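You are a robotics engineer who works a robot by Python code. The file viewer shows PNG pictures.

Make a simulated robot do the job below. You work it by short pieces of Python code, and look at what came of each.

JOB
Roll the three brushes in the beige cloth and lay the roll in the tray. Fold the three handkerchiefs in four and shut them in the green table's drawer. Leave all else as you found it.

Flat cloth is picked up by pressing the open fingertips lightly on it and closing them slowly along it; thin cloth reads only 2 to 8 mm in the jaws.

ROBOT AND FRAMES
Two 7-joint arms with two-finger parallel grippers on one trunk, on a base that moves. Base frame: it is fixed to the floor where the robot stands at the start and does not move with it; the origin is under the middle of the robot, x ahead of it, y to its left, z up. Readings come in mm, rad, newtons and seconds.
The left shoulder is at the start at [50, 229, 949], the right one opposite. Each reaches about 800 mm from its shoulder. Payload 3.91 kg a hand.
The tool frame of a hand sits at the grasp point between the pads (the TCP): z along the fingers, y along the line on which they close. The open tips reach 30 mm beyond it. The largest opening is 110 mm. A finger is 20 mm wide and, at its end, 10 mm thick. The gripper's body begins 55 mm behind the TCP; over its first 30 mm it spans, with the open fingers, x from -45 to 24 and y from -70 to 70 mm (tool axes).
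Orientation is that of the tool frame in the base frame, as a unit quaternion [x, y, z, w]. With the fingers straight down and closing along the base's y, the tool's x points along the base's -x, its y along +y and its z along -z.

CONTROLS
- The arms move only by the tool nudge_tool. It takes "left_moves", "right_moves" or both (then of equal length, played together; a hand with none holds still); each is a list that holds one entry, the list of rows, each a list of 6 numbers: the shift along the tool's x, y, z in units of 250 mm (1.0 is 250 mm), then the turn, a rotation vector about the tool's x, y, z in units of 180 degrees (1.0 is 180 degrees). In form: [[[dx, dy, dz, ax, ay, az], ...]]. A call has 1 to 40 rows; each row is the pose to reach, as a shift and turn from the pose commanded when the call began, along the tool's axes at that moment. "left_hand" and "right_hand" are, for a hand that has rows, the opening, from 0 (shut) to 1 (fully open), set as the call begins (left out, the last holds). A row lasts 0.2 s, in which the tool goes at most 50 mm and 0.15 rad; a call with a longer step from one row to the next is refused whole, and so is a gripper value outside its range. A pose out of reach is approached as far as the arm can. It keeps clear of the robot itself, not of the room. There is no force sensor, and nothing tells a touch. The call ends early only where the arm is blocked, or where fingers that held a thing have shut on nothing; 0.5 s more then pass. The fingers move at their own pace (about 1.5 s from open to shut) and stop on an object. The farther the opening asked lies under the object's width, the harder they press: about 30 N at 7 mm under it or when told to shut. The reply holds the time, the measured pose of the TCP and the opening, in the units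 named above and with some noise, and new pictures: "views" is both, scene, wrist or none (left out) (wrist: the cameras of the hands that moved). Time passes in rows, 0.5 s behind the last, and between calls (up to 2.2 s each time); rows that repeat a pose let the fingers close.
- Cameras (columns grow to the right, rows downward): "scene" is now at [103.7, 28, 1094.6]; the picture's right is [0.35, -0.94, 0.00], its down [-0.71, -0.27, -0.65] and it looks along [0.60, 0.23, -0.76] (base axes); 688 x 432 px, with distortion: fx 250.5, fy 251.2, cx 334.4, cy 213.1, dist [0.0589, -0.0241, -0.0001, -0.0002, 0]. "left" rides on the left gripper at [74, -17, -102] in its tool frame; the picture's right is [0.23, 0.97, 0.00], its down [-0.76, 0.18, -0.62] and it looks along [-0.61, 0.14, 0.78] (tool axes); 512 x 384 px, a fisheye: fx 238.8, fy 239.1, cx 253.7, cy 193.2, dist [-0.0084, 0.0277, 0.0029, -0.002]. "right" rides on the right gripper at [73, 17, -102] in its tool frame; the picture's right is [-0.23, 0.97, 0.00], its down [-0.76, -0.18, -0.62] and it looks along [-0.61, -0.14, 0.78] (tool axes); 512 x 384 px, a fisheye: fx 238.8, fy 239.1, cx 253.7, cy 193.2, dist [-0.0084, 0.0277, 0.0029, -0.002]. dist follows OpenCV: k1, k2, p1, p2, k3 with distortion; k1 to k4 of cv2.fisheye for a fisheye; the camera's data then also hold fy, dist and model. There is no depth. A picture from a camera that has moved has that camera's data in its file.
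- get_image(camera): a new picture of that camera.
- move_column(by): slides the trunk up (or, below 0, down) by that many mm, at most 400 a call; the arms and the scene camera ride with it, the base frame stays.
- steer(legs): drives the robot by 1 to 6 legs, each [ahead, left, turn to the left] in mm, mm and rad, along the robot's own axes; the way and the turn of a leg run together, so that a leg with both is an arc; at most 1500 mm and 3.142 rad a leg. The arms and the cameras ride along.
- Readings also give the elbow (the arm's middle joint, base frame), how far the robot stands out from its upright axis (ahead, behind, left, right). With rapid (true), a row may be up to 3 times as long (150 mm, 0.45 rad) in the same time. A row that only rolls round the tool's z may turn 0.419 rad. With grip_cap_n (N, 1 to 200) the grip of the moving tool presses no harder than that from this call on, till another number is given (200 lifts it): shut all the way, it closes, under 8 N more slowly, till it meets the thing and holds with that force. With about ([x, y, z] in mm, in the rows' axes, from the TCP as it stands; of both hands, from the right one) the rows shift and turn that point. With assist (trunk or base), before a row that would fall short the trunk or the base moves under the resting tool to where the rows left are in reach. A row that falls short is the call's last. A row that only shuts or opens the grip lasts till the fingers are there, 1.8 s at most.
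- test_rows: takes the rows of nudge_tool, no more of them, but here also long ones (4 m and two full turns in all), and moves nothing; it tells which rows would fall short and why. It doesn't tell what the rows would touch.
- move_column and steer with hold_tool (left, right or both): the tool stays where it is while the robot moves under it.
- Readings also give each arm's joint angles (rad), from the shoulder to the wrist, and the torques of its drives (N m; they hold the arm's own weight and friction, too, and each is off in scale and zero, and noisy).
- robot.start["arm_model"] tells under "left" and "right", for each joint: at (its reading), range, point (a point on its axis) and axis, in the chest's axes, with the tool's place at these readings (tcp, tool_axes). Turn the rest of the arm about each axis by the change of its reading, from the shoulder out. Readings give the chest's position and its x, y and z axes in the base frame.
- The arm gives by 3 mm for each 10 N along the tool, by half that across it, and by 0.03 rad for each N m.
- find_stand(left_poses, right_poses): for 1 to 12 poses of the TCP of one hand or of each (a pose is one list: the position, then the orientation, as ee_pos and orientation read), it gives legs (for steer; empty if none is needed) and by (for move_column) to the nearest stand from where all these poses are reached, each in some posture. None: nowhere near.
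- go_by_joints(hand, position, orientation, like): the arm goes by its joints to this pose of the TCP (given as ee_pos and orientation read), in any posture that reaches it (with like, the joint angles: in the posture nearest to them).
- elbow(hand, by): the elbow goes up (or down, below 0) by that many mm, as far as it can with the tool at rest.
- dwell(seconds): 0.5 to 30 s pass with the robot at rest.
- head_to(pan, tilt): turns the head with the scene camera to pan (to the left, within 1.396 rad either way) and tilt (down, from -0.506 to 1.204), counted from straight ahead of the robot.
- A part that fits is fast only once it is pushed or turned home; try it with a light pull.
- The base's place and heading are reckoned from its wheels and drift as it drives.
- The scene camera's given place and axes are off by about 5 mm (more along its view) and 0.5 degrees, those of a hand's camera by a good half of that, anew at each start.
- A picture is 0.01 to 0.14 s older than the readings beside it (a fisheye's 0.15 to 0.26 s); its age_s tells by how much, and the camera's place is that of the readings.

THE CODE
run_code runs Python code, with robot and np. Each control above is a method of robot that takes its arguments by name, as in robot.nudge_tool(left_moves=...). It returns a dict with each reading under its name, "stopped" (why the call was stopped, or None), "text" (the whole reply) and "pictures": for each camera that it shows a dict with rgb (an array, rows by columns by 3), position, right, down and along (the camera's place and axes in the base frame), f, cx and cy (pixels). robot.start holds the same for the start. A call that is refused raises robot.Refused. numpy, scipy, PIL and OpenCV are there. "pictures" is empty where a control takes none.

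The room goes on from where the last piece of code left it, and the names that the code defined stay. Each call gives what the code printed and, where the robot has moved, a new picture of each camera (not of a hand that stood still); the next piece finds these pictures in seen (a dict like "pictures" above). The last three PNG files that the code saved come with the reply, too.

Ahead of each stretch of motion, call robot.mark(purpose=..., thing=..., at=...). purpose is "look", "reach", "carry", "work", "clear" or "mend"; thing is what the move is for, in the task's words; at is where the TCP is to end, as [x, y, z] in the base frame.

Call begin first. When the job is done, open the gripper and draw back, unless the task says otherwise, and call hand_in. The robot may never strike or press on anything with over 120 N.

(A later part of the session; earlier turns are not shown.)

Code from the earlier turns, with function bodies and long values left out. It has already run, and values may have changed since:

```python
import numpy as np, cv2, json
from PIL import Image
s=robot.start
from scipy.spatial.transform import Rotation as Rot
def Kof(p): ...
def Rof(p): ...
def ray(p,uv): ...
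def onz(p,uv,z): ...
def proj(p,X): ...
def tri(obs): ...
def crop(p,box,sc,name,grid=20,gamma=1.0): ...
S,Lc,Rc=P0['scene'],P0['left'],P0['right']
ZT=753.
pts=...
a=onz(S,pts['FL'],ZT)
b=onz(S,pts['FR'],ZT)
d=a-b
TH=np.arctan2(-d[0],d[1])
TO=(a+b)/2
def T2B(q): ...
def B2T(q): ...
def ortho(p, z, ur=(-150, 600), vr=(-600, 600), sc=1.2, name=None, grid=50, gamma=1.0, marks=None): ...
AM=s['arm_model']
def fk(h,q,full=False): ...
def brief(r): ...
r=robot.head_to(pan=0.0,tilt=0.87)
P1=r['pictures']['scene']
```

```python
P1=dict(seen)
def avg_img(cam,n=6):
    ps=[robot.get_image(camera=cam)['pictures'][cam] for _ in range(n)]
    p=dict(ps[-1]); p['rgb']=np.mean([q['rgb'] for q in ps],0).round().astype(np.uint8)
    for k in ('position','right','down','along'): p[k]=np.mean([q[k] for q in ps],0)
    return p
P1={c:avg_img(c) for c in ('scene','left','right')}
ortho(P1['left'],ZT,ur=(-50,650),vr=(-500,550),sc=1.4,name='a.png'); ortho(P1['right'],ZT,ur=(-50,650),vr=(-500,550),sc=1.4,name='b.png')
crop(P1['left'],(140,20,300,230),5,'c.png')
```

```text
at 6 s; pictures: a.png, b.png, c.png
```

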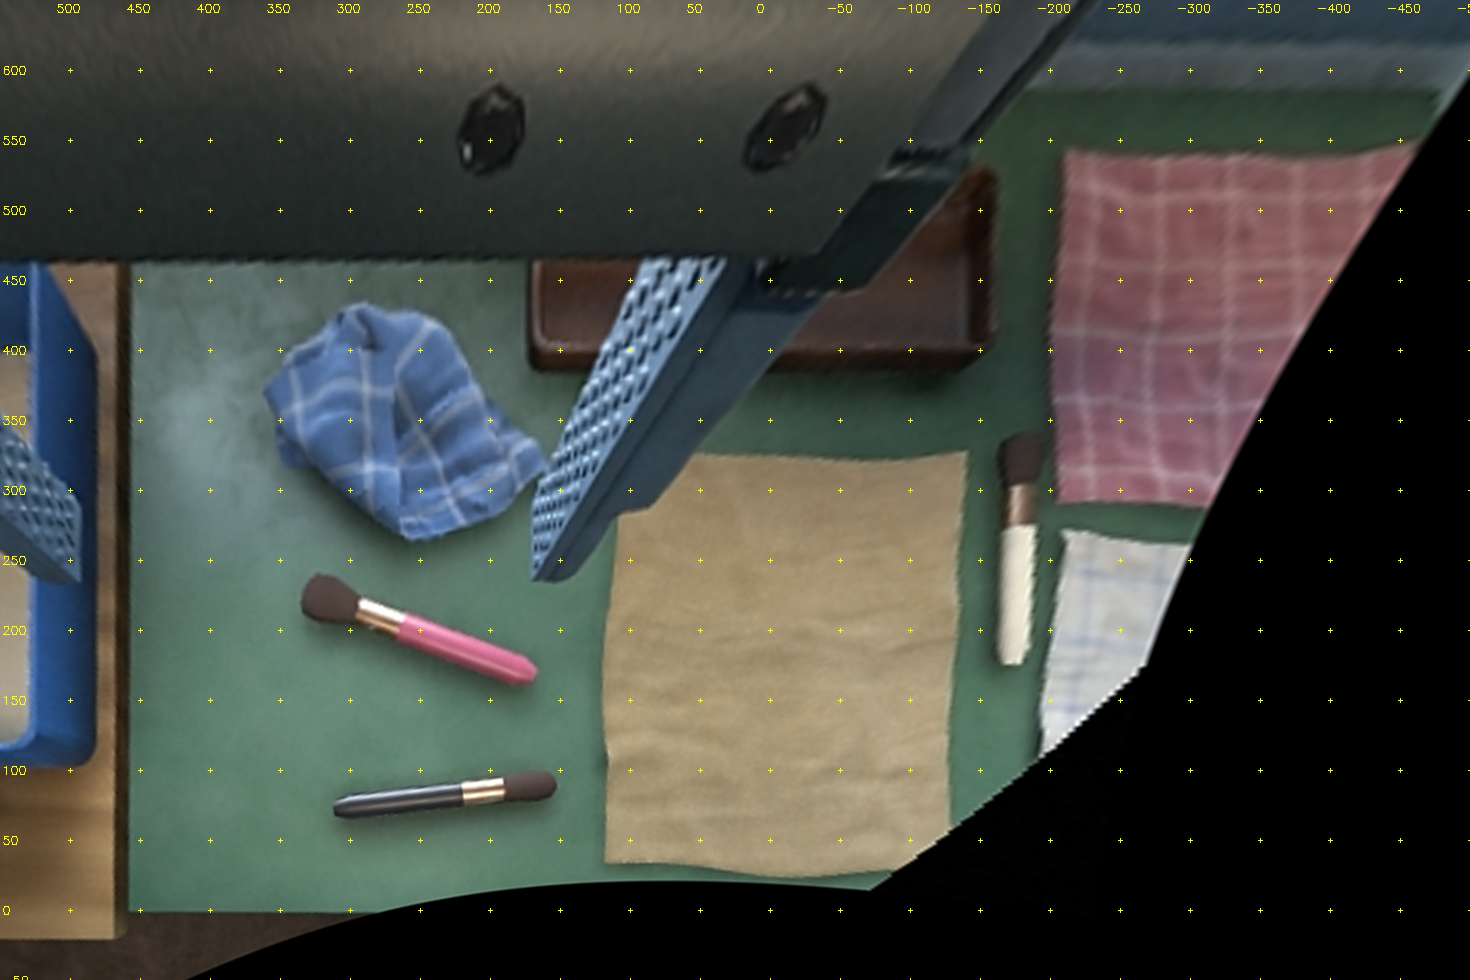

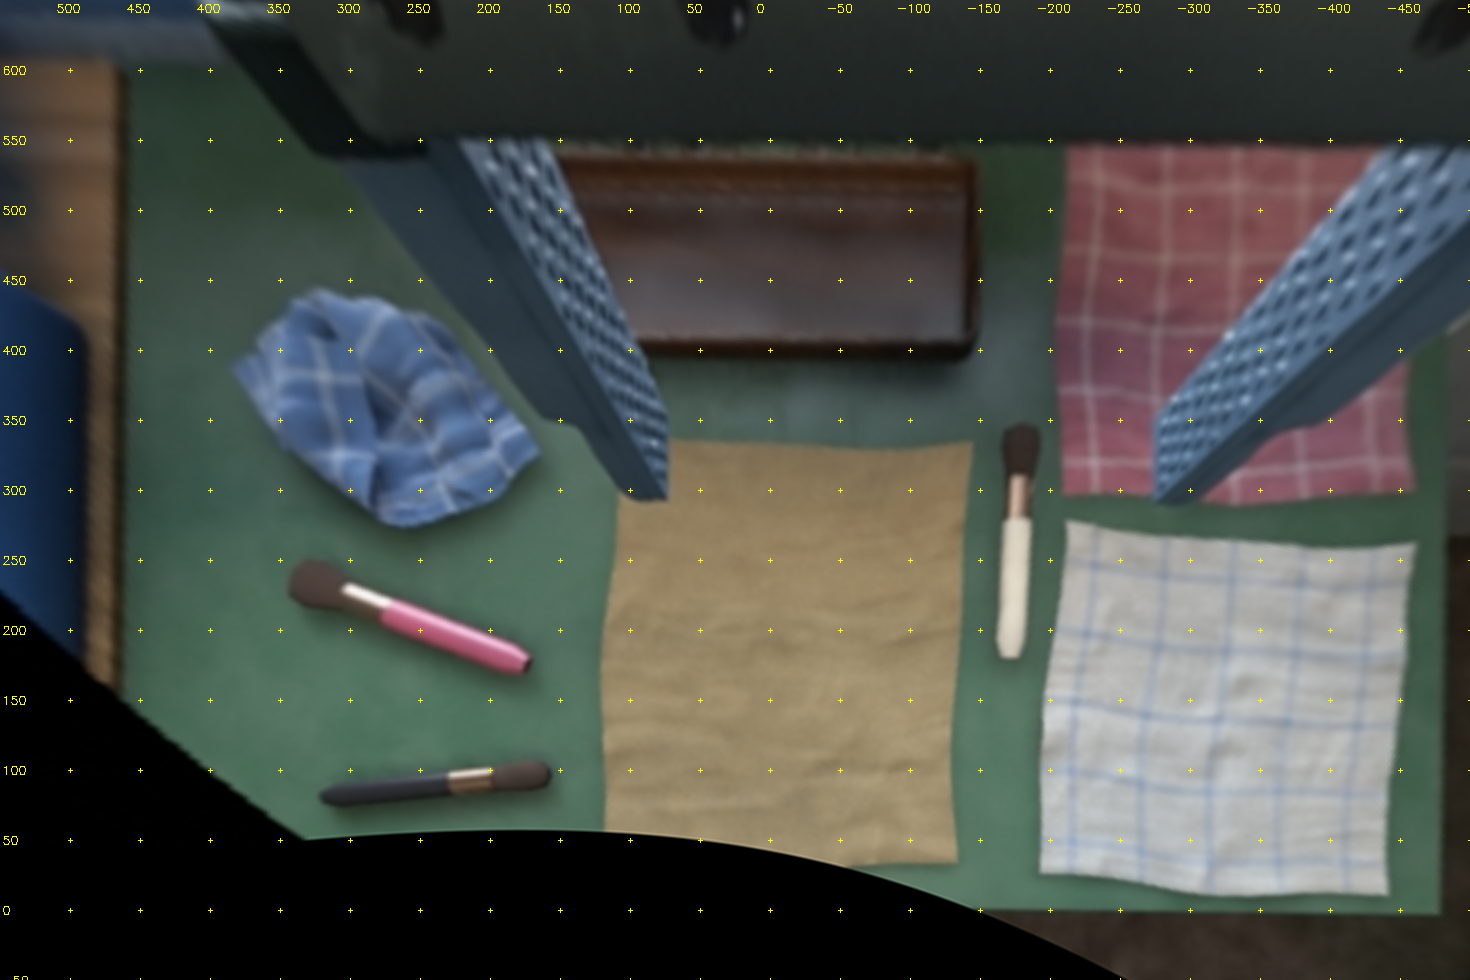

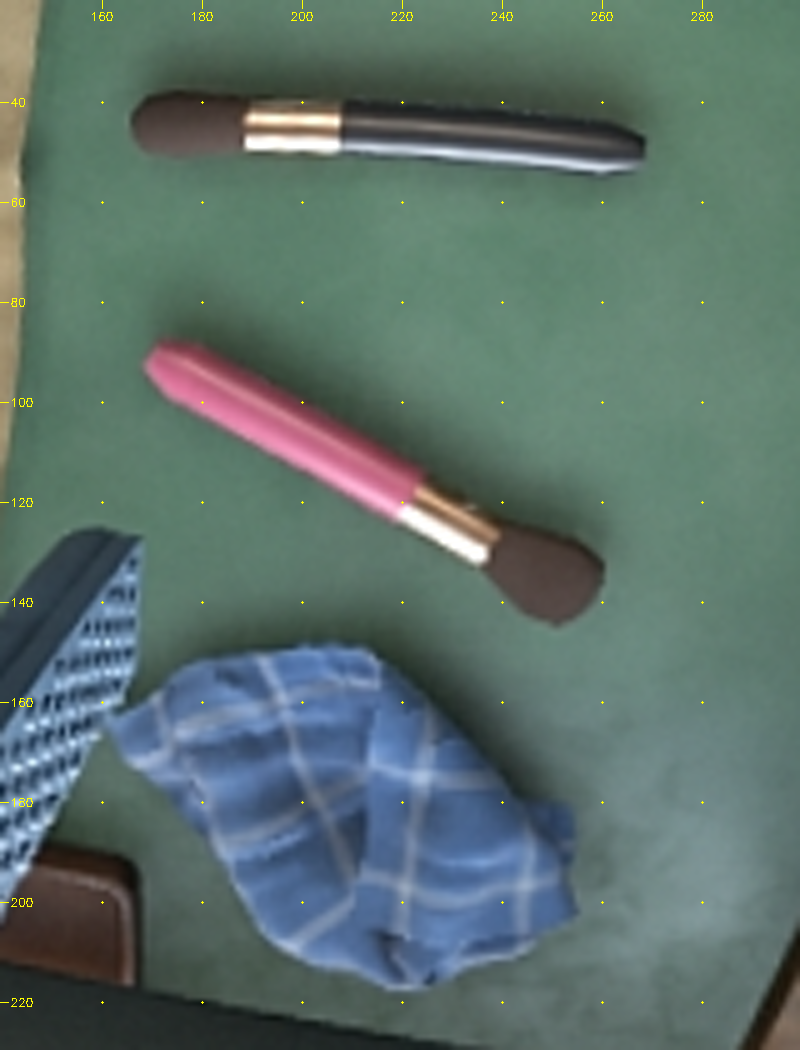

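```python
from scipy.optimize import least_squares
def o2px(p,xy,top,left,sc,z=ZT): return proj(p,T2B([top-xy[1]/sc,left-xy[0]/sc,z]))
OBS=[]
def add(p,cam,st,d,top,left,sc):
    for k,xy in d.items(): OBS.append((p,cam,st,k,o2px(p,xy,top,left,sc)))
add(P1['scene'],'scene',1,dict(bNL=(567,791),bNR=(871,796),bFL=(574,425),bFR=(879,430),wNL=(942,802),wNR=(1242,820),wFL=(961,499),wFR=(1263,513),rNL=(958,474),rNR=(1260,469),rFL=(957,161),tFL=(152,838),tFR=(1287,838)),700,600,1.2)
add(P1['left'],'left',1,dict(bNL=(605,862),bFR=(968,451),wFL=(1063,530),rNL=(1058,501),rFL=(1065,150),tFL=(130,912)),650,550,1.4)
add(P1['right'],'right',1,dict(bNR=(958,862),bFR=(974,441),wNL=(1040,872),wNR=(1389,895),wFL=(1066,519),wFR=(1417,542),rNL=(1062,494),rNR=(1416,490),tFR=(1441,914)),650,550,1.4)
add(S,'scene',0,dict(bNL=(567,789),bNR=(872,793),bFL=(574,415),bFR=(881,431),wNL=(943,802),wNR=(1246,818),wFL=(966,491),rNL=(960,468),rFL=(961,146),tFL=(150,838),tFR=(1290,838)),700,600,1.2)
add(Lc,'left',0,dict(bNL=(579,803),bNR=(877,808),wNL=(948,816),wFR=(1268,540),tFL=(179,848)),700,600,1.2)
add(Rc,'right',0,dict(bNL=(582,791),bNR=(886,799),bFL=(594,428),wNL=(957,808)),700,600,1.2)
CORR={c:np.zeros(6) for c in ('scene','left','right')}
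def fix(p,cam,c=None):
    c=CORR[cam] if c is None else c
    R=Rof(p); q=dict(p); q['position']=np.array(p['position'])+R@c[:3]; R2=R@Rot.from_rotvec(c[3:]).as_matrix()
    q['right'],q['down'],q['along']=R2.T; return q
names=sorted({o[3] for o in OBS})
X0={k:onz(o[0],o[4],ZT)[:2] for o in OBS for k in [o[3]]}
def res(x):
    cs=dict(scene=x[0:6],left=x[6:12],right=x[12:18]); z=x[18]; od=x[19:22]; pts=x[22:].reshape(-1,2); out=[]
    for p,cam,st,k,uv in OBS:
        X=np.r_[pts[names.index(k)],z+(0 if k[0]=='t' else 2)]
        if st==0: X=Rot.from_euler('z',od[2]).apply(X)+np.r_[od[:2],0]
        out+=list((proj(fix(p,cam,cs[cam]),X)-uv)/0.6)
    out+=list(x[0:6]/[5,5,8,.009,.009,.009])+list(x[6:12]/[4,4,4,.007,.007,.007])+list(x[12:18]/[4,4,4,.007,.007,.007])+list(od/[5,5,.01])
    return np.array(out)
x0=np.r_[np.zeros(18),ZT,0,0,0,np.array([X0[k] for k in names]).ravel()]
sol=least_squares(res,x0,loss='soft_l1',x_scale='jac'); x=sol.x
print(x[:6],x[6:12],x[12:18],x[18:22],np.sqrt(np.mean(sol.fun**2)))
print(np.sqrt(np.diag(np.linalg.inv(sol.jac.T@sol.jac)))[18])
for k,q in zip(names,x[22:].reshape(-1,2)): print(k,B2T(np.r_[q,x[18]]))
```

```text
[ 5.44   1.629  1.438 -0.009  0.008  0.004] [ 0.71   3.739 -0.679  0.     0.003  0.001] [ 0.751 -3.494 -0.43   0.002  0.001 -0.006] [748.982   0.289  -1.86    0.001] 0.49082287313589446
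3.2538620476017583
bFL [337.158 109.122 748.982]
bFR [ 331.908 -143.257  748.982]
bNL [ 36.315 118.362 748.982]
bNR [  31.212 -134.042  748.982]
rFL [ 549.652 -208.758  748.982]
rNL [ 295.306 -207.308  748.982]
rNR [ 298.711 -459.512  748.982]
tFL [ -0.683 463.087 748.982]
tFR [  -5.833 -483.538  748.982]
wFL [ 275.932 -210.672  748.982]
wFR [ 260.965 -461.425  748.982]
wNL [  24.405 -193.055  748.982]
wNR [   8.589 -443.754  748.982]
at 6 s; pictures: none, as the robot has not moved
```

```python
from scipy.interpolate import PchipInterpolator
CORR=dict(scene=x[0:6].copy(),left=x[6:12].copy(),right=x[12:18].copy())
TO=T2B([-3.2,-10.2,0]); TH=TH-0.0054; ZT=749.5
_ortho0=ortho
def pic(cam,n=4): return fix(avg_img(cam,n),cam)
R0=np.diag([-1.,1,-1])
def Rp(q):  # q: u,v,z(tip centre above table), yaw, lean(+ wrist away from robot), side(+ wrist to left) in degrees
    return Rot.from_euler('z',TH).as_matrix()@Rot.from_euler('y',q[4],degrees=True).as_matrix()@Rot.from_euler('x',-q[5],degrees=True).as_matrix()@Rot.from_euler('z',q[3],degrees=True).as_matrix()@R0
DZ=dict(left=0.,right=0.)
def pose(h,q):
    R=Rp(q); return T2B([q[0],q[1],q[2]+ZT+DZ[h]])-30*R[:,2],R
def unpose(h,p,R,yaw0=-90):
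    M=Rot.from_euler('z',-TH).as_matrix()@R@R0
    le,si,ya=Rot.from_matrix(M).as_euler('YXZ',degrees=True)
    ya=(ya-yaw0+180)%360-180+yaw0
    t=B2T(np.array(p)+30*R[:,2]); return np.array([t[0],t[1],t[2]-ZT-DZ[h],ya,le,-si])
def meas(r,h): return np.array(r[h+'_ee_pos']),Rot.from_quat(r[h+'_orientation']).as_matrix()
LAST=robot.get_image(camera='scene'); print(LAST.keys())
if 'left_ee_pos' not in LAST: LAST=r
CMD={h:meas(LAST,h) for h in('left','right')}; YAW={h:0. for h in CMD}
def cur(h): return unpose(h,*CMD[h],YAW[h])
def resync(r=None,hands=('left','right')):
    r=r or LAST
    for h in hands: CMD[h]=meas(r,h)
def plan(keys,v=44,w=0.135,ease=True,nmin=1):
    # keys: {hand:[pose6,...]} of equal length -> {hand: rows of pose6}
    K={h:np.vstack([cur(h)]+[np.array(k,float) for k in ks]) for h,ks in keys.items()}
    n=len(next(iter(K.values())))
    def cost(h,a,b):
        pa,Ra=pose(h,a); pb,Rb=pose(h,b)
        ang=max(np.linalg.norm(Rot.from_matrix(Ra.T@Rb).as_rotvec()),np.radians(np.abs(a[3:]-b[3:]).max()))
        return max(np.linalg.norm(pa-pb)/v,ang/w)
    t=np.r_[0,np.cumsum([max(max(cost(h,K[h][i],K[h][i+1]) for h in K),1e-3) for i in range(n-1)])]
    F={h:PchipInterpolator(t,K[h]) for h in K}
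    ts=np.linspace(0,t[-1],160); Q={h:F[h](ts) for h in K}
    c=np.r_[0,np.cumsum([max(cost(h,Q[h][i],Q[h][i+1]) for h in K)+1e-9 for i in range(len(ts)-1)])]
    ra=1.5 if ease else 0
    N=max(int(np.ceil(c[-1]+ra)),nmin)
    tt=np.linspace(0,N,N*20+1); sp=np.minimum(1,np.minimum(tt,N-tt)/ra+1e-6) if ease else np.ones_like(tt)
    sc=np.r_[0,np.cumsum((sp[1:]+sp[:-1])/2)]; sc=sc/sc[-1]*c[-1]
    tk=np.interp(sc[20::20],c,ts)
    return {h:F[h](tk) for h in K}
def torows(h,Q):
    p0,Rc_=CMD[h]; out=[]
    for q in Q:
        p,R=pose(h,q)
        out.append([float(a) for a in np.r_[Rc_.T@(p-p0)/250,Rot.from_matrix(Rc_.T@R).as_rotvec()/np.pi]])
    return out
def test(L=None,R=None,**kw):
    keys={h:k for h,k in(('left',L),('right',R)) if k is not None}
    Q=plan(keys,**kw); n=len(next(iter(Q.values())))
    idx=np.unique(np.linspace(0,n-1,min(n,40)).round().astype(int))
    r=robot.test_rows(**{h+'_moves':[torows(h,Q[h][idx])] for h in Q}); print(n,'rows:',r['text'])
LOG=[]
def state(r=None):
    r=r or LAST
    for h in('left','right'):
        m=unpose(h,*meas(r,h),YAW[h])
        print(h[0].upper(),np.round(m,1),'err',np.round((m-cur(h))[:3],1),'open',r[h+'_opening'],'q',np.round(r[h+'_joint angles'],2))
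    print('t',r['t'],'stopped',r['stopped'],'chest z',r['chest position'][2])
def run(Q,lo=None,ro=None,hold=0,quiet=False,**kw):
    global LAST
    Q={h:np.vstack([q]+[q[-1:]]*hold) for h,q in Q.items()}
    n=len(next(iter(Q.values())))
    for i in range(0,n,40):
        a={h+'_moves':[torows(h,Q[h][i:i+40])] for h in Q}
        if lo is not None: a['left_hand']=float(min(1,lo/110))
        if ro is not None: a['right_hand']=float(min(1,ro/110))
        r=robot.nudge_tool(**a,**kw); LAST=r; LOG.append(r)
        for h in Q:
            q=Q[h][i:i+40][-1]; CMD[h]=pose(h,q); YAW[h]=q[3]
        if r['stopped']:
            print('STOPPED',r['stopped']); resync(r,Q.keys()); state(); raise RuntimeError('stopped')
    if not quiet: state()
    return r
def go(L=None,R=None,lo=None,ro=None,hold=0,v=44,w=0.135,ease=True,nmin=1,**kw):
    keys={h:k for h,k in(('left',L),('right',R)) if k is not None}
    return run(plan(keys,v,w,ease,nmin),lo,ro,hold,**kw)
def mark(purpose,thing,h,q): robot.mark(purpose=purpose,thing=thing,at=[float(a) for a in pose(h,q)[0].round()])
state()
F1={c:fix(P1[c],c) for c in P1}
a=ortho(F1['left'],ZT+9,ur=(30,380),vr=(-220,400),sc=2.2); b=ortho(F1['right'],ZT+9,ur=(30,380),vr=(-220,400),sc=2.2);c=ortho(F1['scene'],ZT+9,ur=(30,380),vr=(-220,400),sc=2.2)
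for n_,i_ in zip('abc',(a,b,c)): Image.fromarray(i_).save(n_+'.png')
```

```text
dict_keys(['stopped', 'text', 'taken', 'pictures'])
L [124.2 313.  254.6   0.4  -0.1   0.1] err [0. 0. 0.] open 109.9 q [-0.47  2.14  0.6   2.06  2.05 -1.39  0.74]
R [163.8 -54.7 283.3   0.1  -0.4  -0. ] err [0. 0. 0.] open 109.9 q [ 1.87  0.48 -1.5   1.77 -1.27  1.71 -1.81]
t 5.9 stopped None chest z 1118.2
at 6 s; pictures: a.png, b.png, c.png
```

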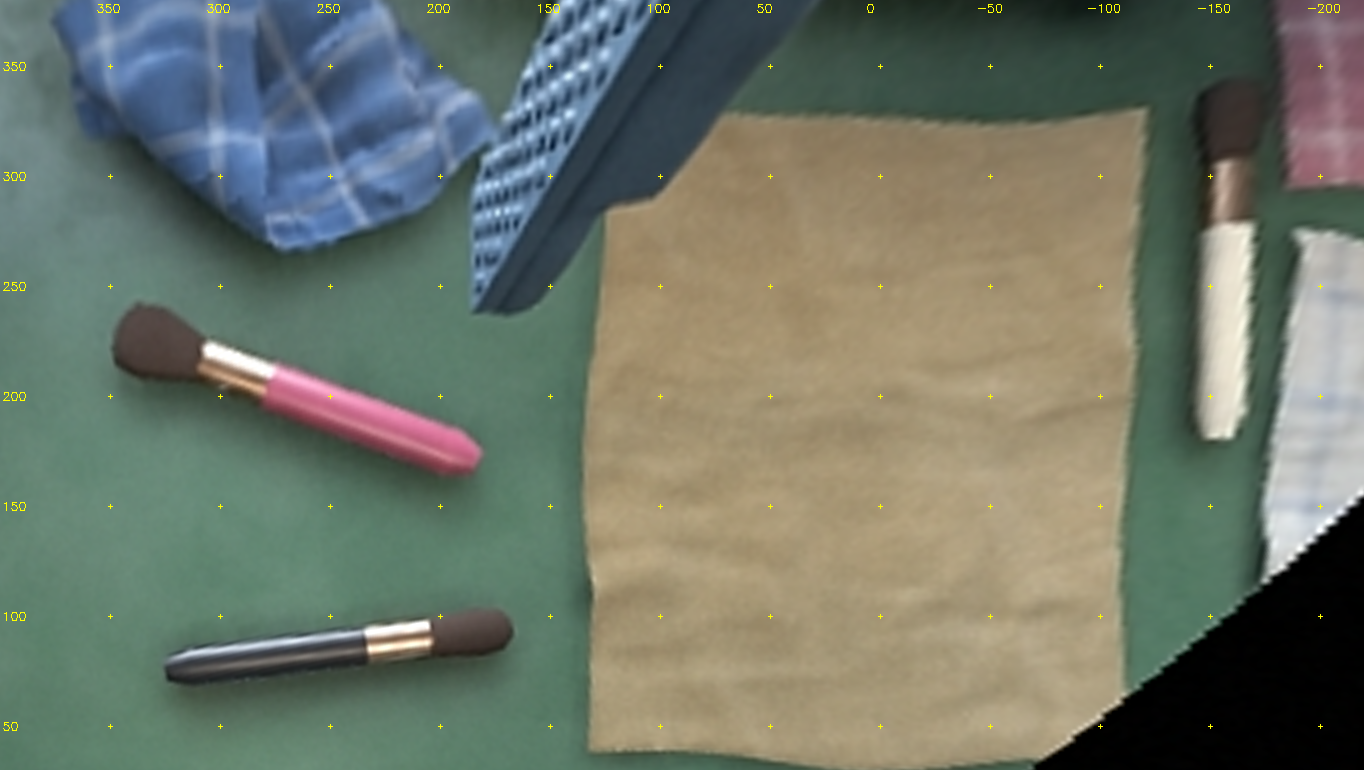

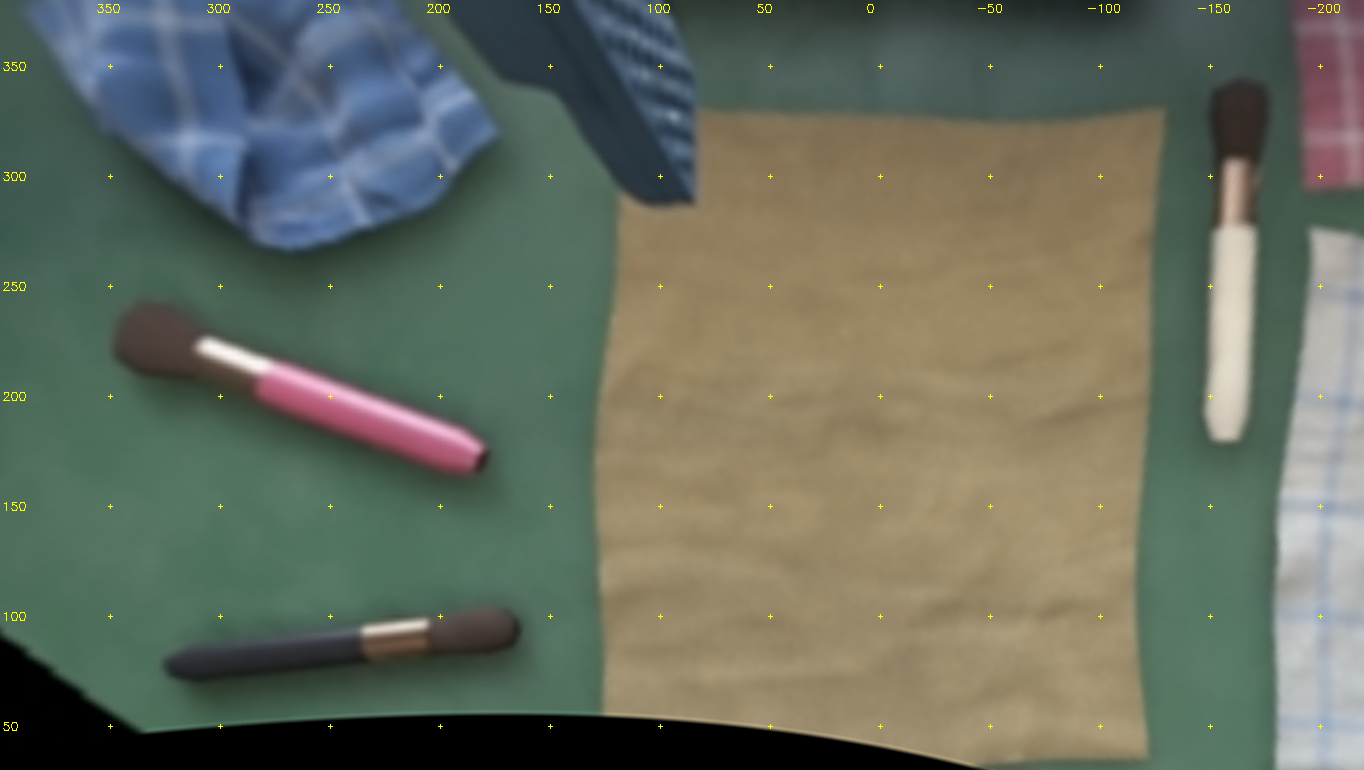

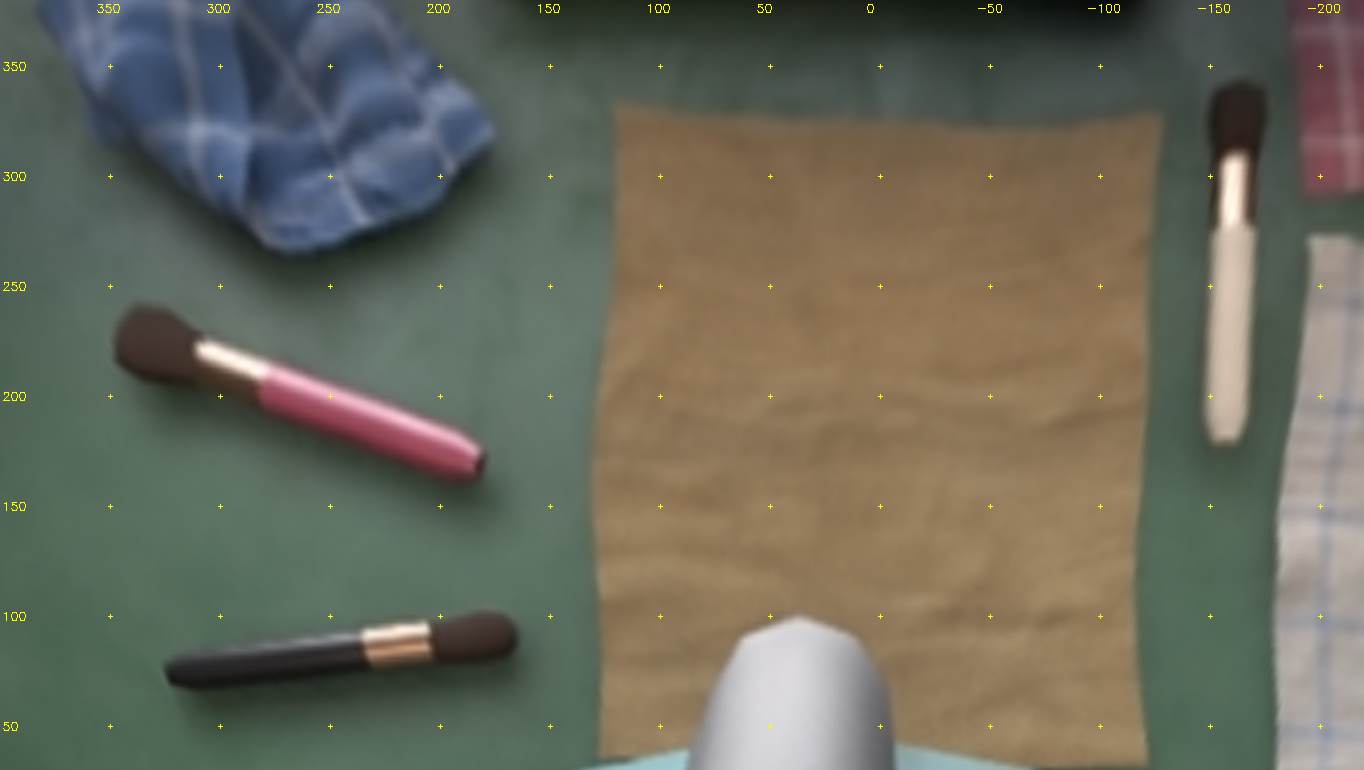

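```python
Lp=[198,255,60,-108.6,0,0]; Rb=[255,-160,60,-2.5,0,0]
test(L=[Lp],R=[Rb])
test(L=[Lp,[198,255,4,-108.6,0,0],[220,130,70,-98,0,0],[245,-7,6,-90,0,0]])
test(R=[Rb,[255,-160,4,-2.5,0,0],[240,-100,70,-40,0,0],[212,9,6,-90,0,0]])
```

```text
16 rows: every row is in reach
25 rows: left hand would fall short: row 17, 18, 19, 20, 21, 22, 23, 24, 25 (row 17: joint 1, 2 at its end (1 is at the shoulder); short by 12.0 mm and 0.0 rad; another posture of the arm reaches the last pose; with assist the robot looks for a place from which the rows are in reach)
21 rows: every row is in reach
at 6 s; pictures: scene
```

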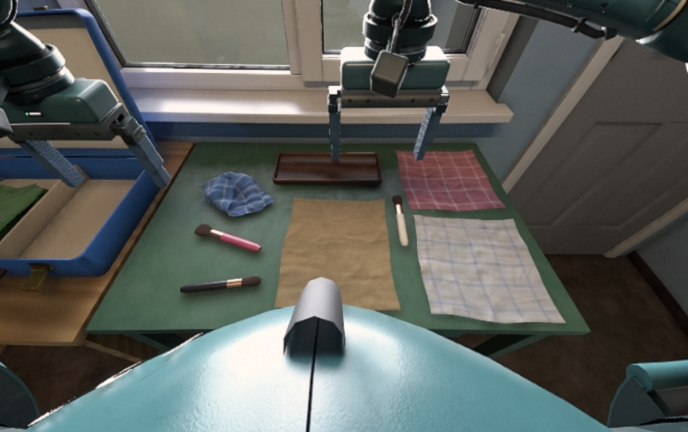

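```python
def chest(r=None):
    r=r or LAST; return np.array(r['chest position']),np.array(r['chest axes']).T
RNG=np.array(AM['left']['range']); MID=RNG.mean(1); HALF=(RNG[:,1]-RNG[:,0])/2
def jac(h,q):
    x,R,P,A=fk(h,q,True); return x,R,np.vstack([np.cross(A,x-P).T,A.T]),P
def ik(h,q6,q0,ch=None,center=0.0,it=60,mid=None):
    c,C=ch or chest(); p,R=pose(h,q6); p=C.T@(p-c); R=C.T@R; q=np.array(q0,float)
    W=np.diag([1/300]*3+[1]*3)
    for i in range(it):
        x_,Rt,J,P=jac(h,q); e=W@np.r_[p-x_,Rot.from_matrix(R@Rt.T).as_rotvec()]; J=W@J
        Jp=J.T@np.linalg.inv(J@J.T+1e-3*np.eye(6)); dq=Jp@e
        if center and i<it-10:
            z=(q-(MID if mid is None else mid))/HALF; dq+=(np.eye(7)-Jp@J)@(-center*z**3)
        dq*=min(1,0.3/max(np.abs(dq).max(),1e-9)); q=np.clip(q+dq,RNG[:,0],RNG[:,1])
        if not center and np.abs(e).max()<1e-4: break
    x_,Rt,J,P=jac(h,q)
    return q,np.linalg.norm(p-x_),np.linalg.norm(Rot.from_matrix(R@Rt.T).as_rotvec()),B2T(C@P[3]+c)
for nm,h,q6 in [('pink','left',Lp),('place','left',[245,-7,6,-90,0,0]),('black','left',[85,245,6,-84,0,0]),('farL','left',[320,110,0,-180,0,0]),('nearL','left',[50,110,0,-180,0,0]),('beige','right',Rb),('placeR','right',[212,9,6,-90,0,0]),('farR','right',[320,-110,0,-180,0,0]),('nearR','right',[50,-110,0,-180,0,0]),('nearR90','right',[50,-110,0,-90,0,0]),('nearR0','right',[50,-110,0,0,0,0])]:
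    for q0 in ([0.8,0.6,-0.8,1.5,1.5,-1.2,0],[0.8,0.6,-0.8,1.5,-1.5,1.2,0]):
        best=None
        for q7 in(-2,0,2):
            q0[6]=q7; o=ik(h,q6,q0,center=0.5,it=100)
            if best is None or o[1]+o[2]*100<best[1]+best[2]*100-0.1: best=o
        print(nm,h,np.round(best[0],2),round(best[1],1),round(best[2],3),best[3].round())
```

```text
pink left [ 1.24  0.9  -1.42  1.8   1.34 -1.51 -1.01] 0.0 0.0 [  -5.  475. 1053.]
pink left [ 1.34  0.9  -1.56  1.81 -1.75  1.44  2.15] 0.0 0.0 [  -1.  476. 1071.]
place left [ 1.2   0.07 -1.47  1.16  1.21 -1.49 -0.49] 0.0 0.0 [  89.  248. 1008.]
place left [ 1.34  0.07 -1.7   1.17 -1.73  1.35  2.69] 0.0 0.0 [ 100.  248. 1044.]
black left [ 0.92  1.05 -1.35  2.17  1.11 -1.46 -0.36] 0.0 0.0 [ -64.  503. 1017.]
black left [ 0.78  1.02 -1.19  2.17 -2.07  1.53  2.75] 0.0 0.0 [-74. 500. 997.]
farL left [ 1.23  0.22 -1.44  0.97  1.26 -1.43 -2.41] 0.0 0.0 [  88.  295. 1018.]
farL left [ 1.35  0.22 -1.69  0.97 -1.66  1.31  0.76] 0.0 0.0 [  97.  295. 1048.]
nearL left [ 1.18  0.61 -1.72  2.17  1.09 -1.45 -1.54] 0.0 0.0 [  41.  407. 1014.]
nearL left [ 1.22  0.61 -1.76  2.17 -2.04  1.42  1.62] 0.0 0.0 [  45.  406. 1023.]
beige right [ 1.29  0.64 -1.44  1.54  1.35 -1.52  0.94] 0.0 0.0 [  54. -382. 1048.]
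beige right [ 1.47  0.64 -1.7   1.54 -1.65  1.38 -2.18] 0.0 0.0 [  62. -382. 1089.]
placeR right [ 0.94  0.17 -1.16  1.42  0.91 -1.72  2.65] 0.0 0.0 [  57. -247.  944.]
placeR right [ 1.39  0.21 -1.78  1.42 -1.72  1.3  -0.32] 0.0 0.0 [ 103. -259. 1058.]
farR right [ 1.23  0.32 -1.44  1.04  1.28 -1.42 -2.42] 0.0 0.0 [  86. -292. 1019.]
farR right [ 1.35  0.32 -1.68  1.04 -1.66  1.31  0.75] 0.0 0.0 [  95. -292. 1050.]
nearR right [ 1.13  0.74 -1.67  2.22  1.07 -1.46 -1.61] 0.0 0.0 [  22. -406. 1012.]
nearR right [ 1.16  0.73 -1.7   2.22 -2.07  1.44  1.55] 0.0 0.0 [  25. -406. 1018.]
nearR90 right [ 0.37  0.53 -0.85  2.22  0.69 -1.97  2.69] 0.0 0.0 [ -86. -358.  867.]
nearR90 right [ 1.21  0.73 -1.76  2.22 -2.05  1.41 -0.01] 0.0 0.0 [  31. -404. 1028.]
nearR0 right [ 1.    0.74 -1.54  2.22  1.02 -1.54  1.49] 0.0 0.0 [   8. -407.  988.]
nearR0 right [ 1.26  0.72 -1.81  2.22 -2.04  1.37 -1.56] 0.0 0.0 [  36. -402. 1038.]
at 6 s; pictures: none, as the robot has not moved
```

```python
Lp=[198,255,75,-108.6,0,0]
qL=ik('left',Lp,[1.24,0.9,-1.42,1.8,1.34,-1.51,-1.01])[0]; q0=np.array(LAST['left_joint angles']); c,C=chest()
for a in np.linspace(0,1,11):
    x_,R_,P_,A_=fk('left',q0+(qL-q0)*a,True)
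    print(round(a,1),unpose('left',C@x_+c,C@R_).round(),B2T(C@P_[3]+c).round())
print(qL)
```

```text
0.0 [124. 313. 255.   0.  -0.   0.] [-109.  498. 1270.]
0.1 [124. 367. 250.  -1.  -2.   1.] [-145.  520. 1249.]
0.2 [118. 406. 233.  -4.  -4.   3.] [-172.  536. 1218.]
0.3 [112. 427. 207. -10.  -4.   6.] [-187.  547. 1181.]
0.4 [112. 429. 175. -18.  -4.   9.] [-189.  553. 1142.]
0.5 [118. 415. 143. -28.  -3.  12.] [-178.  553. 1105.]
0.6 [129. 388. 114. -41.  -1.  14.] [-156.  547. 1073.]
0.7 [145. 353.  93. -57.   1.  14.] [-123.  537. 1051.]
0.8 [161. 315.  79. -73.   2.  12.] [ -85.  521. 1041.]
0.9 [179. 281.  73. -91.   2.   7.] [ -44.  501. 1043.]
1.0 [ 198.  255.   75. -109.   -0.    0.] [  -5.  476. 1058.]
[ 1.261  0.904 -1.406  1.818  1.367 -1.539 -1.002]
at 6 s; pictures: none, as the robot has not moved
```

```python
def gj(h,q6,like):
    global LAST
    p,R=pose(h,q6)
    r=robot.go_by_joints(hand=h,position=[float(a) for a in p],orientation=[float(a) for a in Rot.from_matrix(R).as_quat()],like=[float(a) for a in like])
    LAST=r; LOG.append(r); CMD[h]=(p,R); YAW[h]=q6[3]; state(); return r
mark('reach','pink brush','left',Lp)
gj('left',Lp,qL)
mark('reach','pink brush and beige brush','right',[255,-160,45,-2.5,0,0])
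go(L=[[198,255,45,-108.6,0,0]],R=[[255,-160,45,-2.5,0,0]],lo=50,ro=42)
pl,pr=pic('left'),pic('right')
def tipmarks(h): return [cur(h)[:2]]
a=ortho(pl,ZT+10,ur=(100,300),vr=(140,380),sc=3,marks=tipmarks('left')); b=ortho(pr,ZT+10,ur=(160,360),vr=(-280,-40),sc=3,marks=tipmarks('right'))
Image.fromarray(np.hstack([a,b])).save('a.png')
```

```text
L [ 198.3  255.    74.8 -108.7    0.1    0. ] err [ 0.3  0.  -0.2] open 109.9 q [ 1.24  0.9  -1.38  1.81  1.36 -1.55 -1.01]
R [163.7 -54.6 283.4   0.1  -0.4  -0. ] err [-0.1  0.1  0.1] open 109.9 q [ 1.87  0.48 -1.5   1.77 -1.27  1.71 -1.81]
t 10.0 stopped None chest z 1117.8
L [ 198.7  255.2   45.3 -108.7    0.2    0.2] err [0.7 0.2 0.3] open 49.8 q [ 1.19  0.89 -1.4   1.78  1.32 -1.49 -1.02]
R [ 253.8 -160.4   44.2   -2.3    0.4    0.2] err [-1.2 -0.4 -0.8] open 41.9 q [ 1.47  0.63 -1.75  1.53 -1.64  1.33 -2.18]
t 12.0 stopped None chest z 1118.1
at 12 s; pictures: scene, right, left, a.png
```

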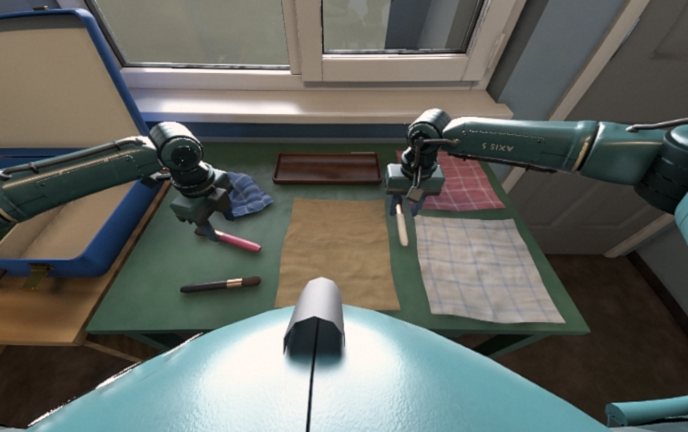

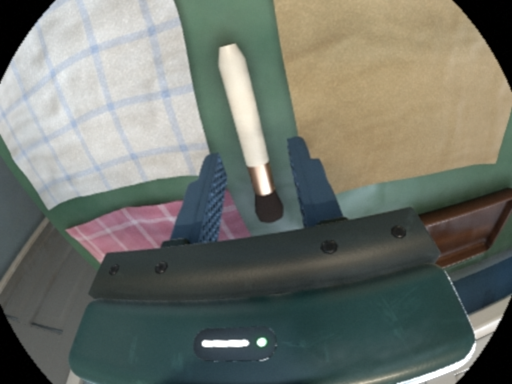

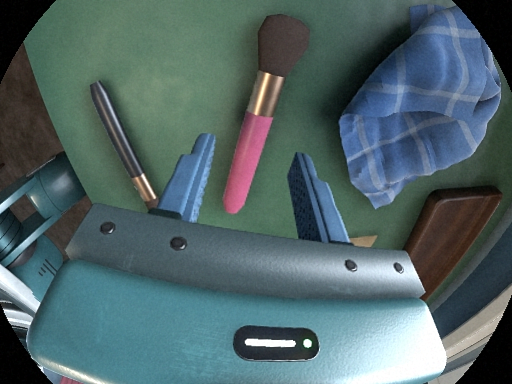

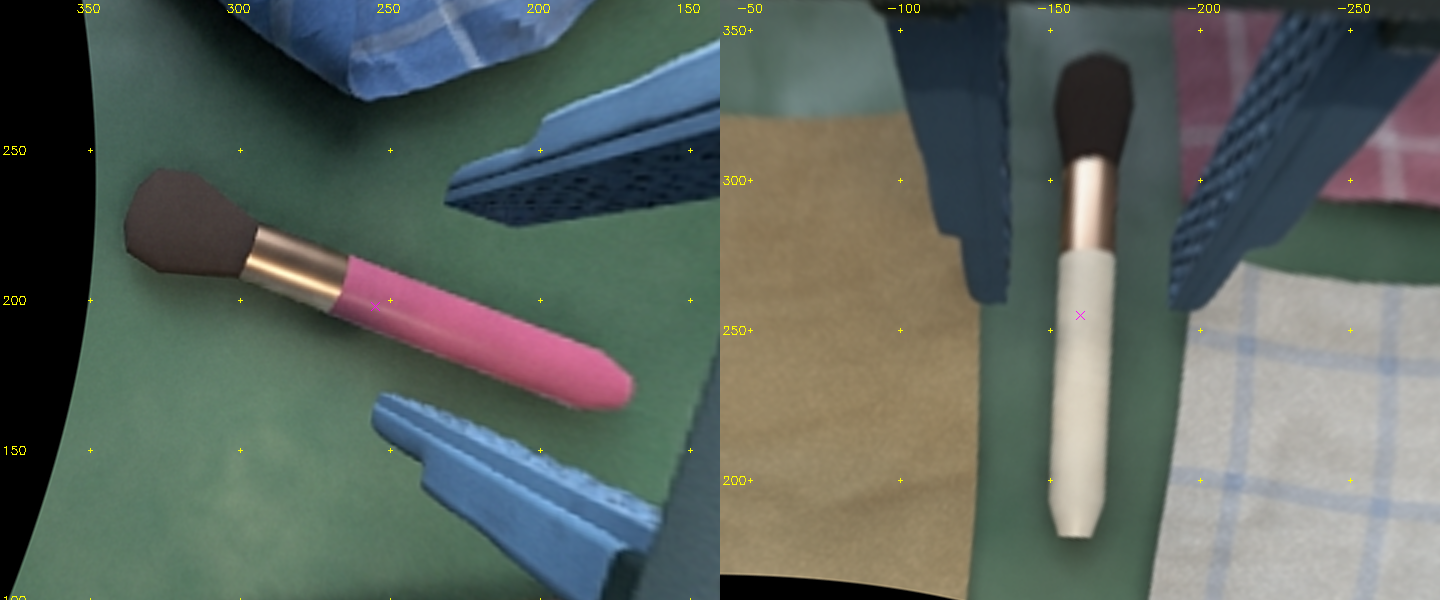

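```python
def force(r,h,r0=None):
    q=np.array(r[h+'_joint angles']); x_,R_,J,P_=jac(h,q)
    t=np.array(r[h+'_joint torques'])-(np.array(r0[h+'_joint torques']) if r0 else 0)
    f=np.linalg.lstsq(J[:3].T/1000,-t,rcond=None)[0]
    return (chest(r)[1]@f)@Rot.from_euler('z',TH).as_matrix()
rA=LAST
mark('reach','pink brush and beige brush','left',[198,251,3,-108.6,0,0])
go(L=[[197.5,251,3,-108.6,0,0]],R=[[259,-161.5,4,-2.5,0,0]],v=30)
print(force(LAST,'left',rA),force(LAST,'right',rA))
go(L=[cur('left')],R=[cur('right')],lo=0,ro=0,ease=False,grip_cap_n=20)
```

```text
L [ 197.8  251.     3.2 -108.7    0.    -0. ] err [ 0.3 -0.   0.2] open 49.8 q [ 1.12  0.85 -1.44  1.73  1.25 -1.42 -1.02]
R [ 257.9 -161.9    3.8   -2.3    0.3    0.3] err [-1.1 -0.4 -0.2] open 41.9 q [ 1.4   0.6  -1.77  1.45 -1.68  1.26 -2.21]
t 13.2 stopped None chest z 1118.1
[ 0.961 -0.412 -1.885] [ 2.883  1.165 -1.524]
L [ 197.9  251.1    3.3 -108.7    0.    -0. ] err [0.4 0.1 0.3] open 19.8 q [ 1.12  0.86 -1.44  1.73  1.25 -1.42 -1.02]
R [ 257.9 -162.     3.9   -2.3    0.3    0.3] err [-1.1 -0.5 -0.1] open 17.8 q [ 1.4   0.6  -1.77  1.45 -1.68  1.26 -2.21]
t 14.6 stopped None chest z 1118.1
at 15 s; pictures: scene, right, left
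```

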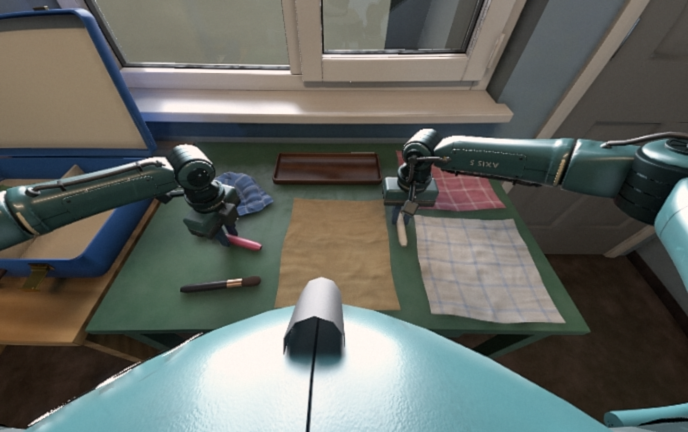

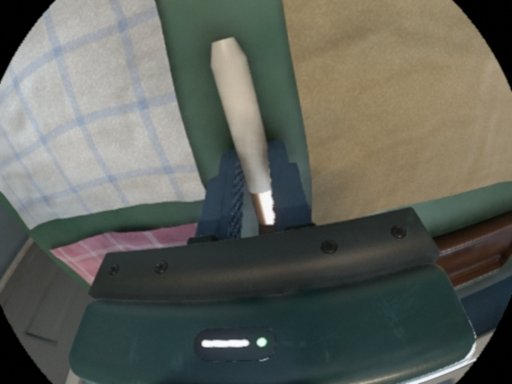

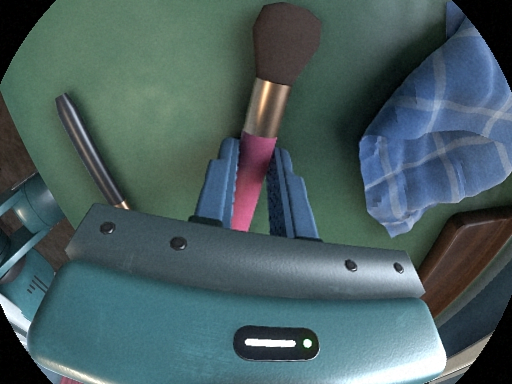

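```python
mark('carry','pink brush','left',[247,0,8,-90,0,0])
go(L=[[202,238,38,-107,0,0],[232,90,50,-96,0,0],[247,0,28,-90,0,0]],R=[[255,-165,35,-4,0,0],[240,-190,60,-20,0,0],[228,-195,65,-35,0,0]])
pl=pic('left'); ps=pic('scene')
a=ortho(pl,ZT+2,ur=(100,400),vr=(-160,180),sc=2,marks=tipmarks('left')); b=ortho(ps,ZT+2,ur=(100,400),vr=(-160,180),sc=2,marks=tipmarks('left'))
Image.fromarray(np.hstack([a,b])).save('a.png')
```

```text
L [247.9  -0.   28.3 -89.8   0.1  -0.1] err [ 0.9 -0.   0.3] open 19.8 q [ 1.22  0.09 -1.42  1.2   1.2  -1.55 -0.49]
R [ 227.6 -195.5   65.3  -35.     0.2    0. ] err [-0.4 -0.5  0.3] open 17.8 q [ 1.48  0.78 -1.72  1.69 -1.66  1.38 -1.61]
t 16.6 stopped None chest z 1118.1
at 17 s; pictures: scene, right, left, a.png
```

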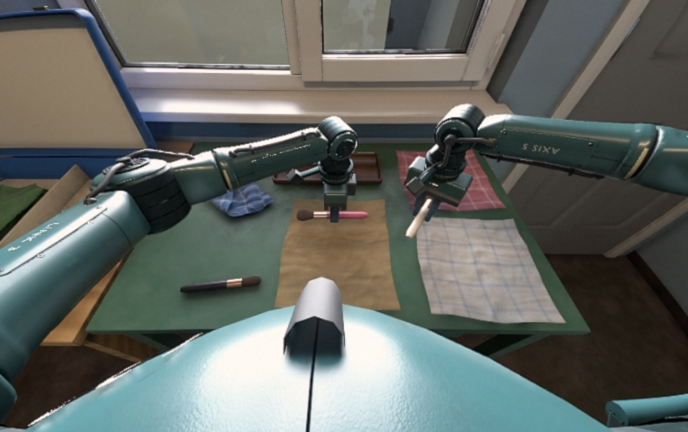

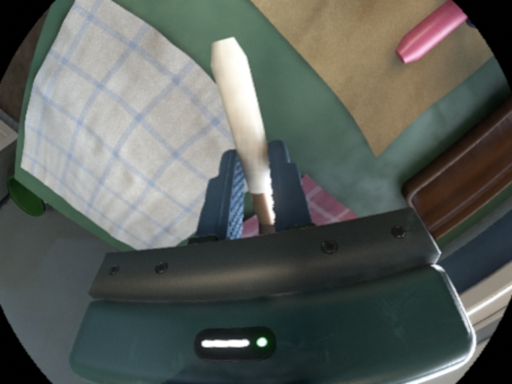

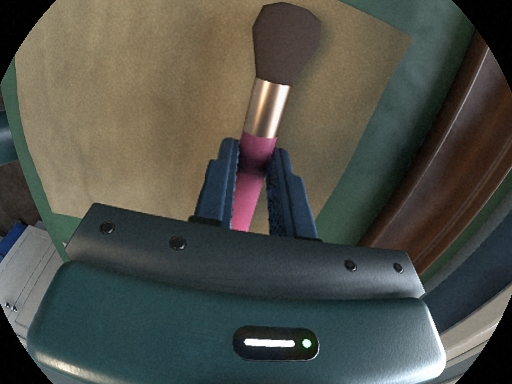

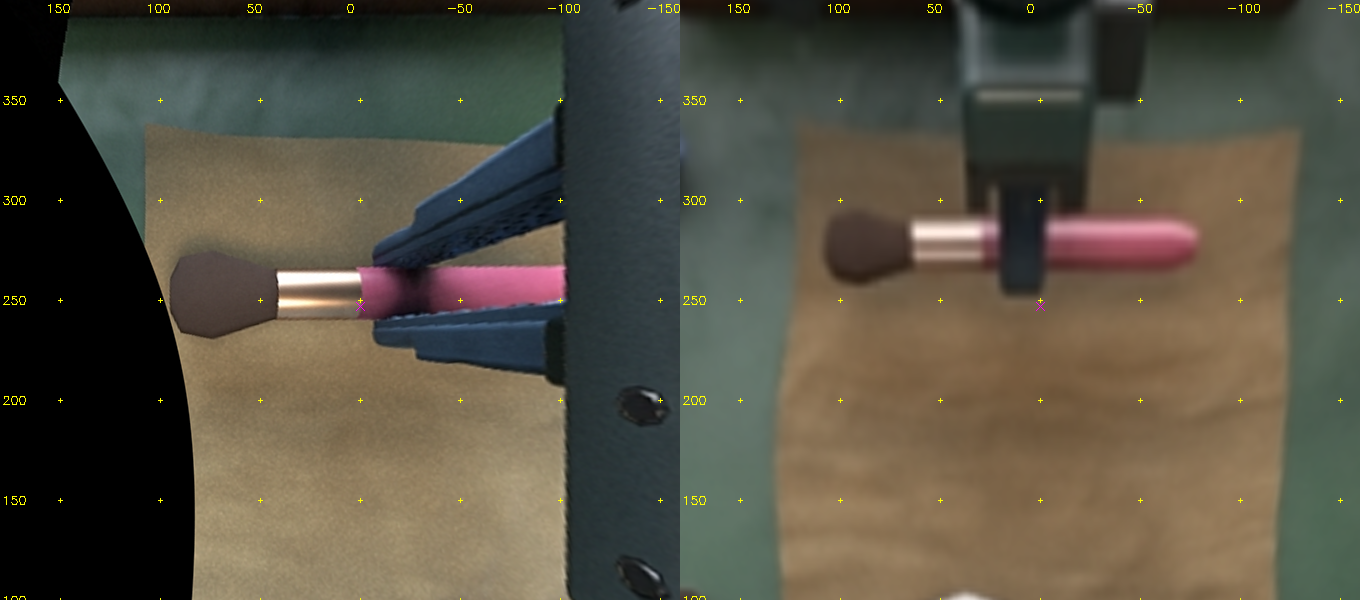

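```python
mark('carry','pink brush','left',[247,-9,6.5,-90,0,0])
rA=LAST
go(L=[[247,-9,6.5,-90,0,0]],v=25); print(force(LAST,'left',rA))
mark('clear','pink brush','left',[247,-9,6.5,-90,0,0])
go(L=[cur('left')],lo=44,ease=False,quiet=True)
mark('reach','black brush, and beige brush to the cloth','left',[84,240,32,-84,0,0])
go(L=[[244,-4,42,-90,0,0],[170,150,62,-87,0,0],[110,225,50,-85,0,0],[85,238,32,-84,0,0]],
   R=[[226,-192,65,-42,0,0],[220,-130,62,-65,0,0],[215,-40,48,-85,0,0],[213,5,34,-92,0,0]])
pl,pr,ps=pic('left'),pic('right'),pic('scene')
a=ortho(pl,ZT+9,ur=(20,170),vr=(130,360),sc=3,marks=tipmarks('left')); b=ortho(pr,ZT+12,ur=(150,300),vr=(-110,140),sc=3,marks=tipmarks('right'))
Image.fromarray(np.hstack([a,b])).save('a.png')
ortho(ps,ZT+12,ur=(100,400),vr=(-160,180),sc=2,marks=tipmarks('right'),name='b.png');
```

```text
L [247.6  -8.7   6.8 -89.9   0.2  -0. ] err [0.6 0.3 0.3] open 19.8 q [ 1.18  0.06 -1.44  1.14  1.18 -1.51 -0.5 ]
R [ 227.8 -195.4   65.2  -34.9    0.2    0. ] err [-0.2 -0.4  0.2] open 17.8 q [ 1.48  0.78 -1.72  1.69 -1.66  1.38 -1.61]
t 17.7 stopped None chest z 1118.0
[ 1.225 -1.875 -1.301]
L [ 85.5 238.4  32.2 -83.9   0.3   0.2] err [0.5 0.4 0.2] open 43.9 q [ 1.01  1.04 -1.38  2.21  1.18 -1.5  -0.33]
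R [212.4   4.7  33.7 -91.9  -0.1   0.2] err [-0.6 -0.3 -0.3] open 17.8 q [ 1.4   0.24 -1.71  1.47 -1.73  1.38 -0.28]
t 21.2 stopped None chest z 1119.0
at 21 s; pictures: scene, right, left, a.png, b.png
```

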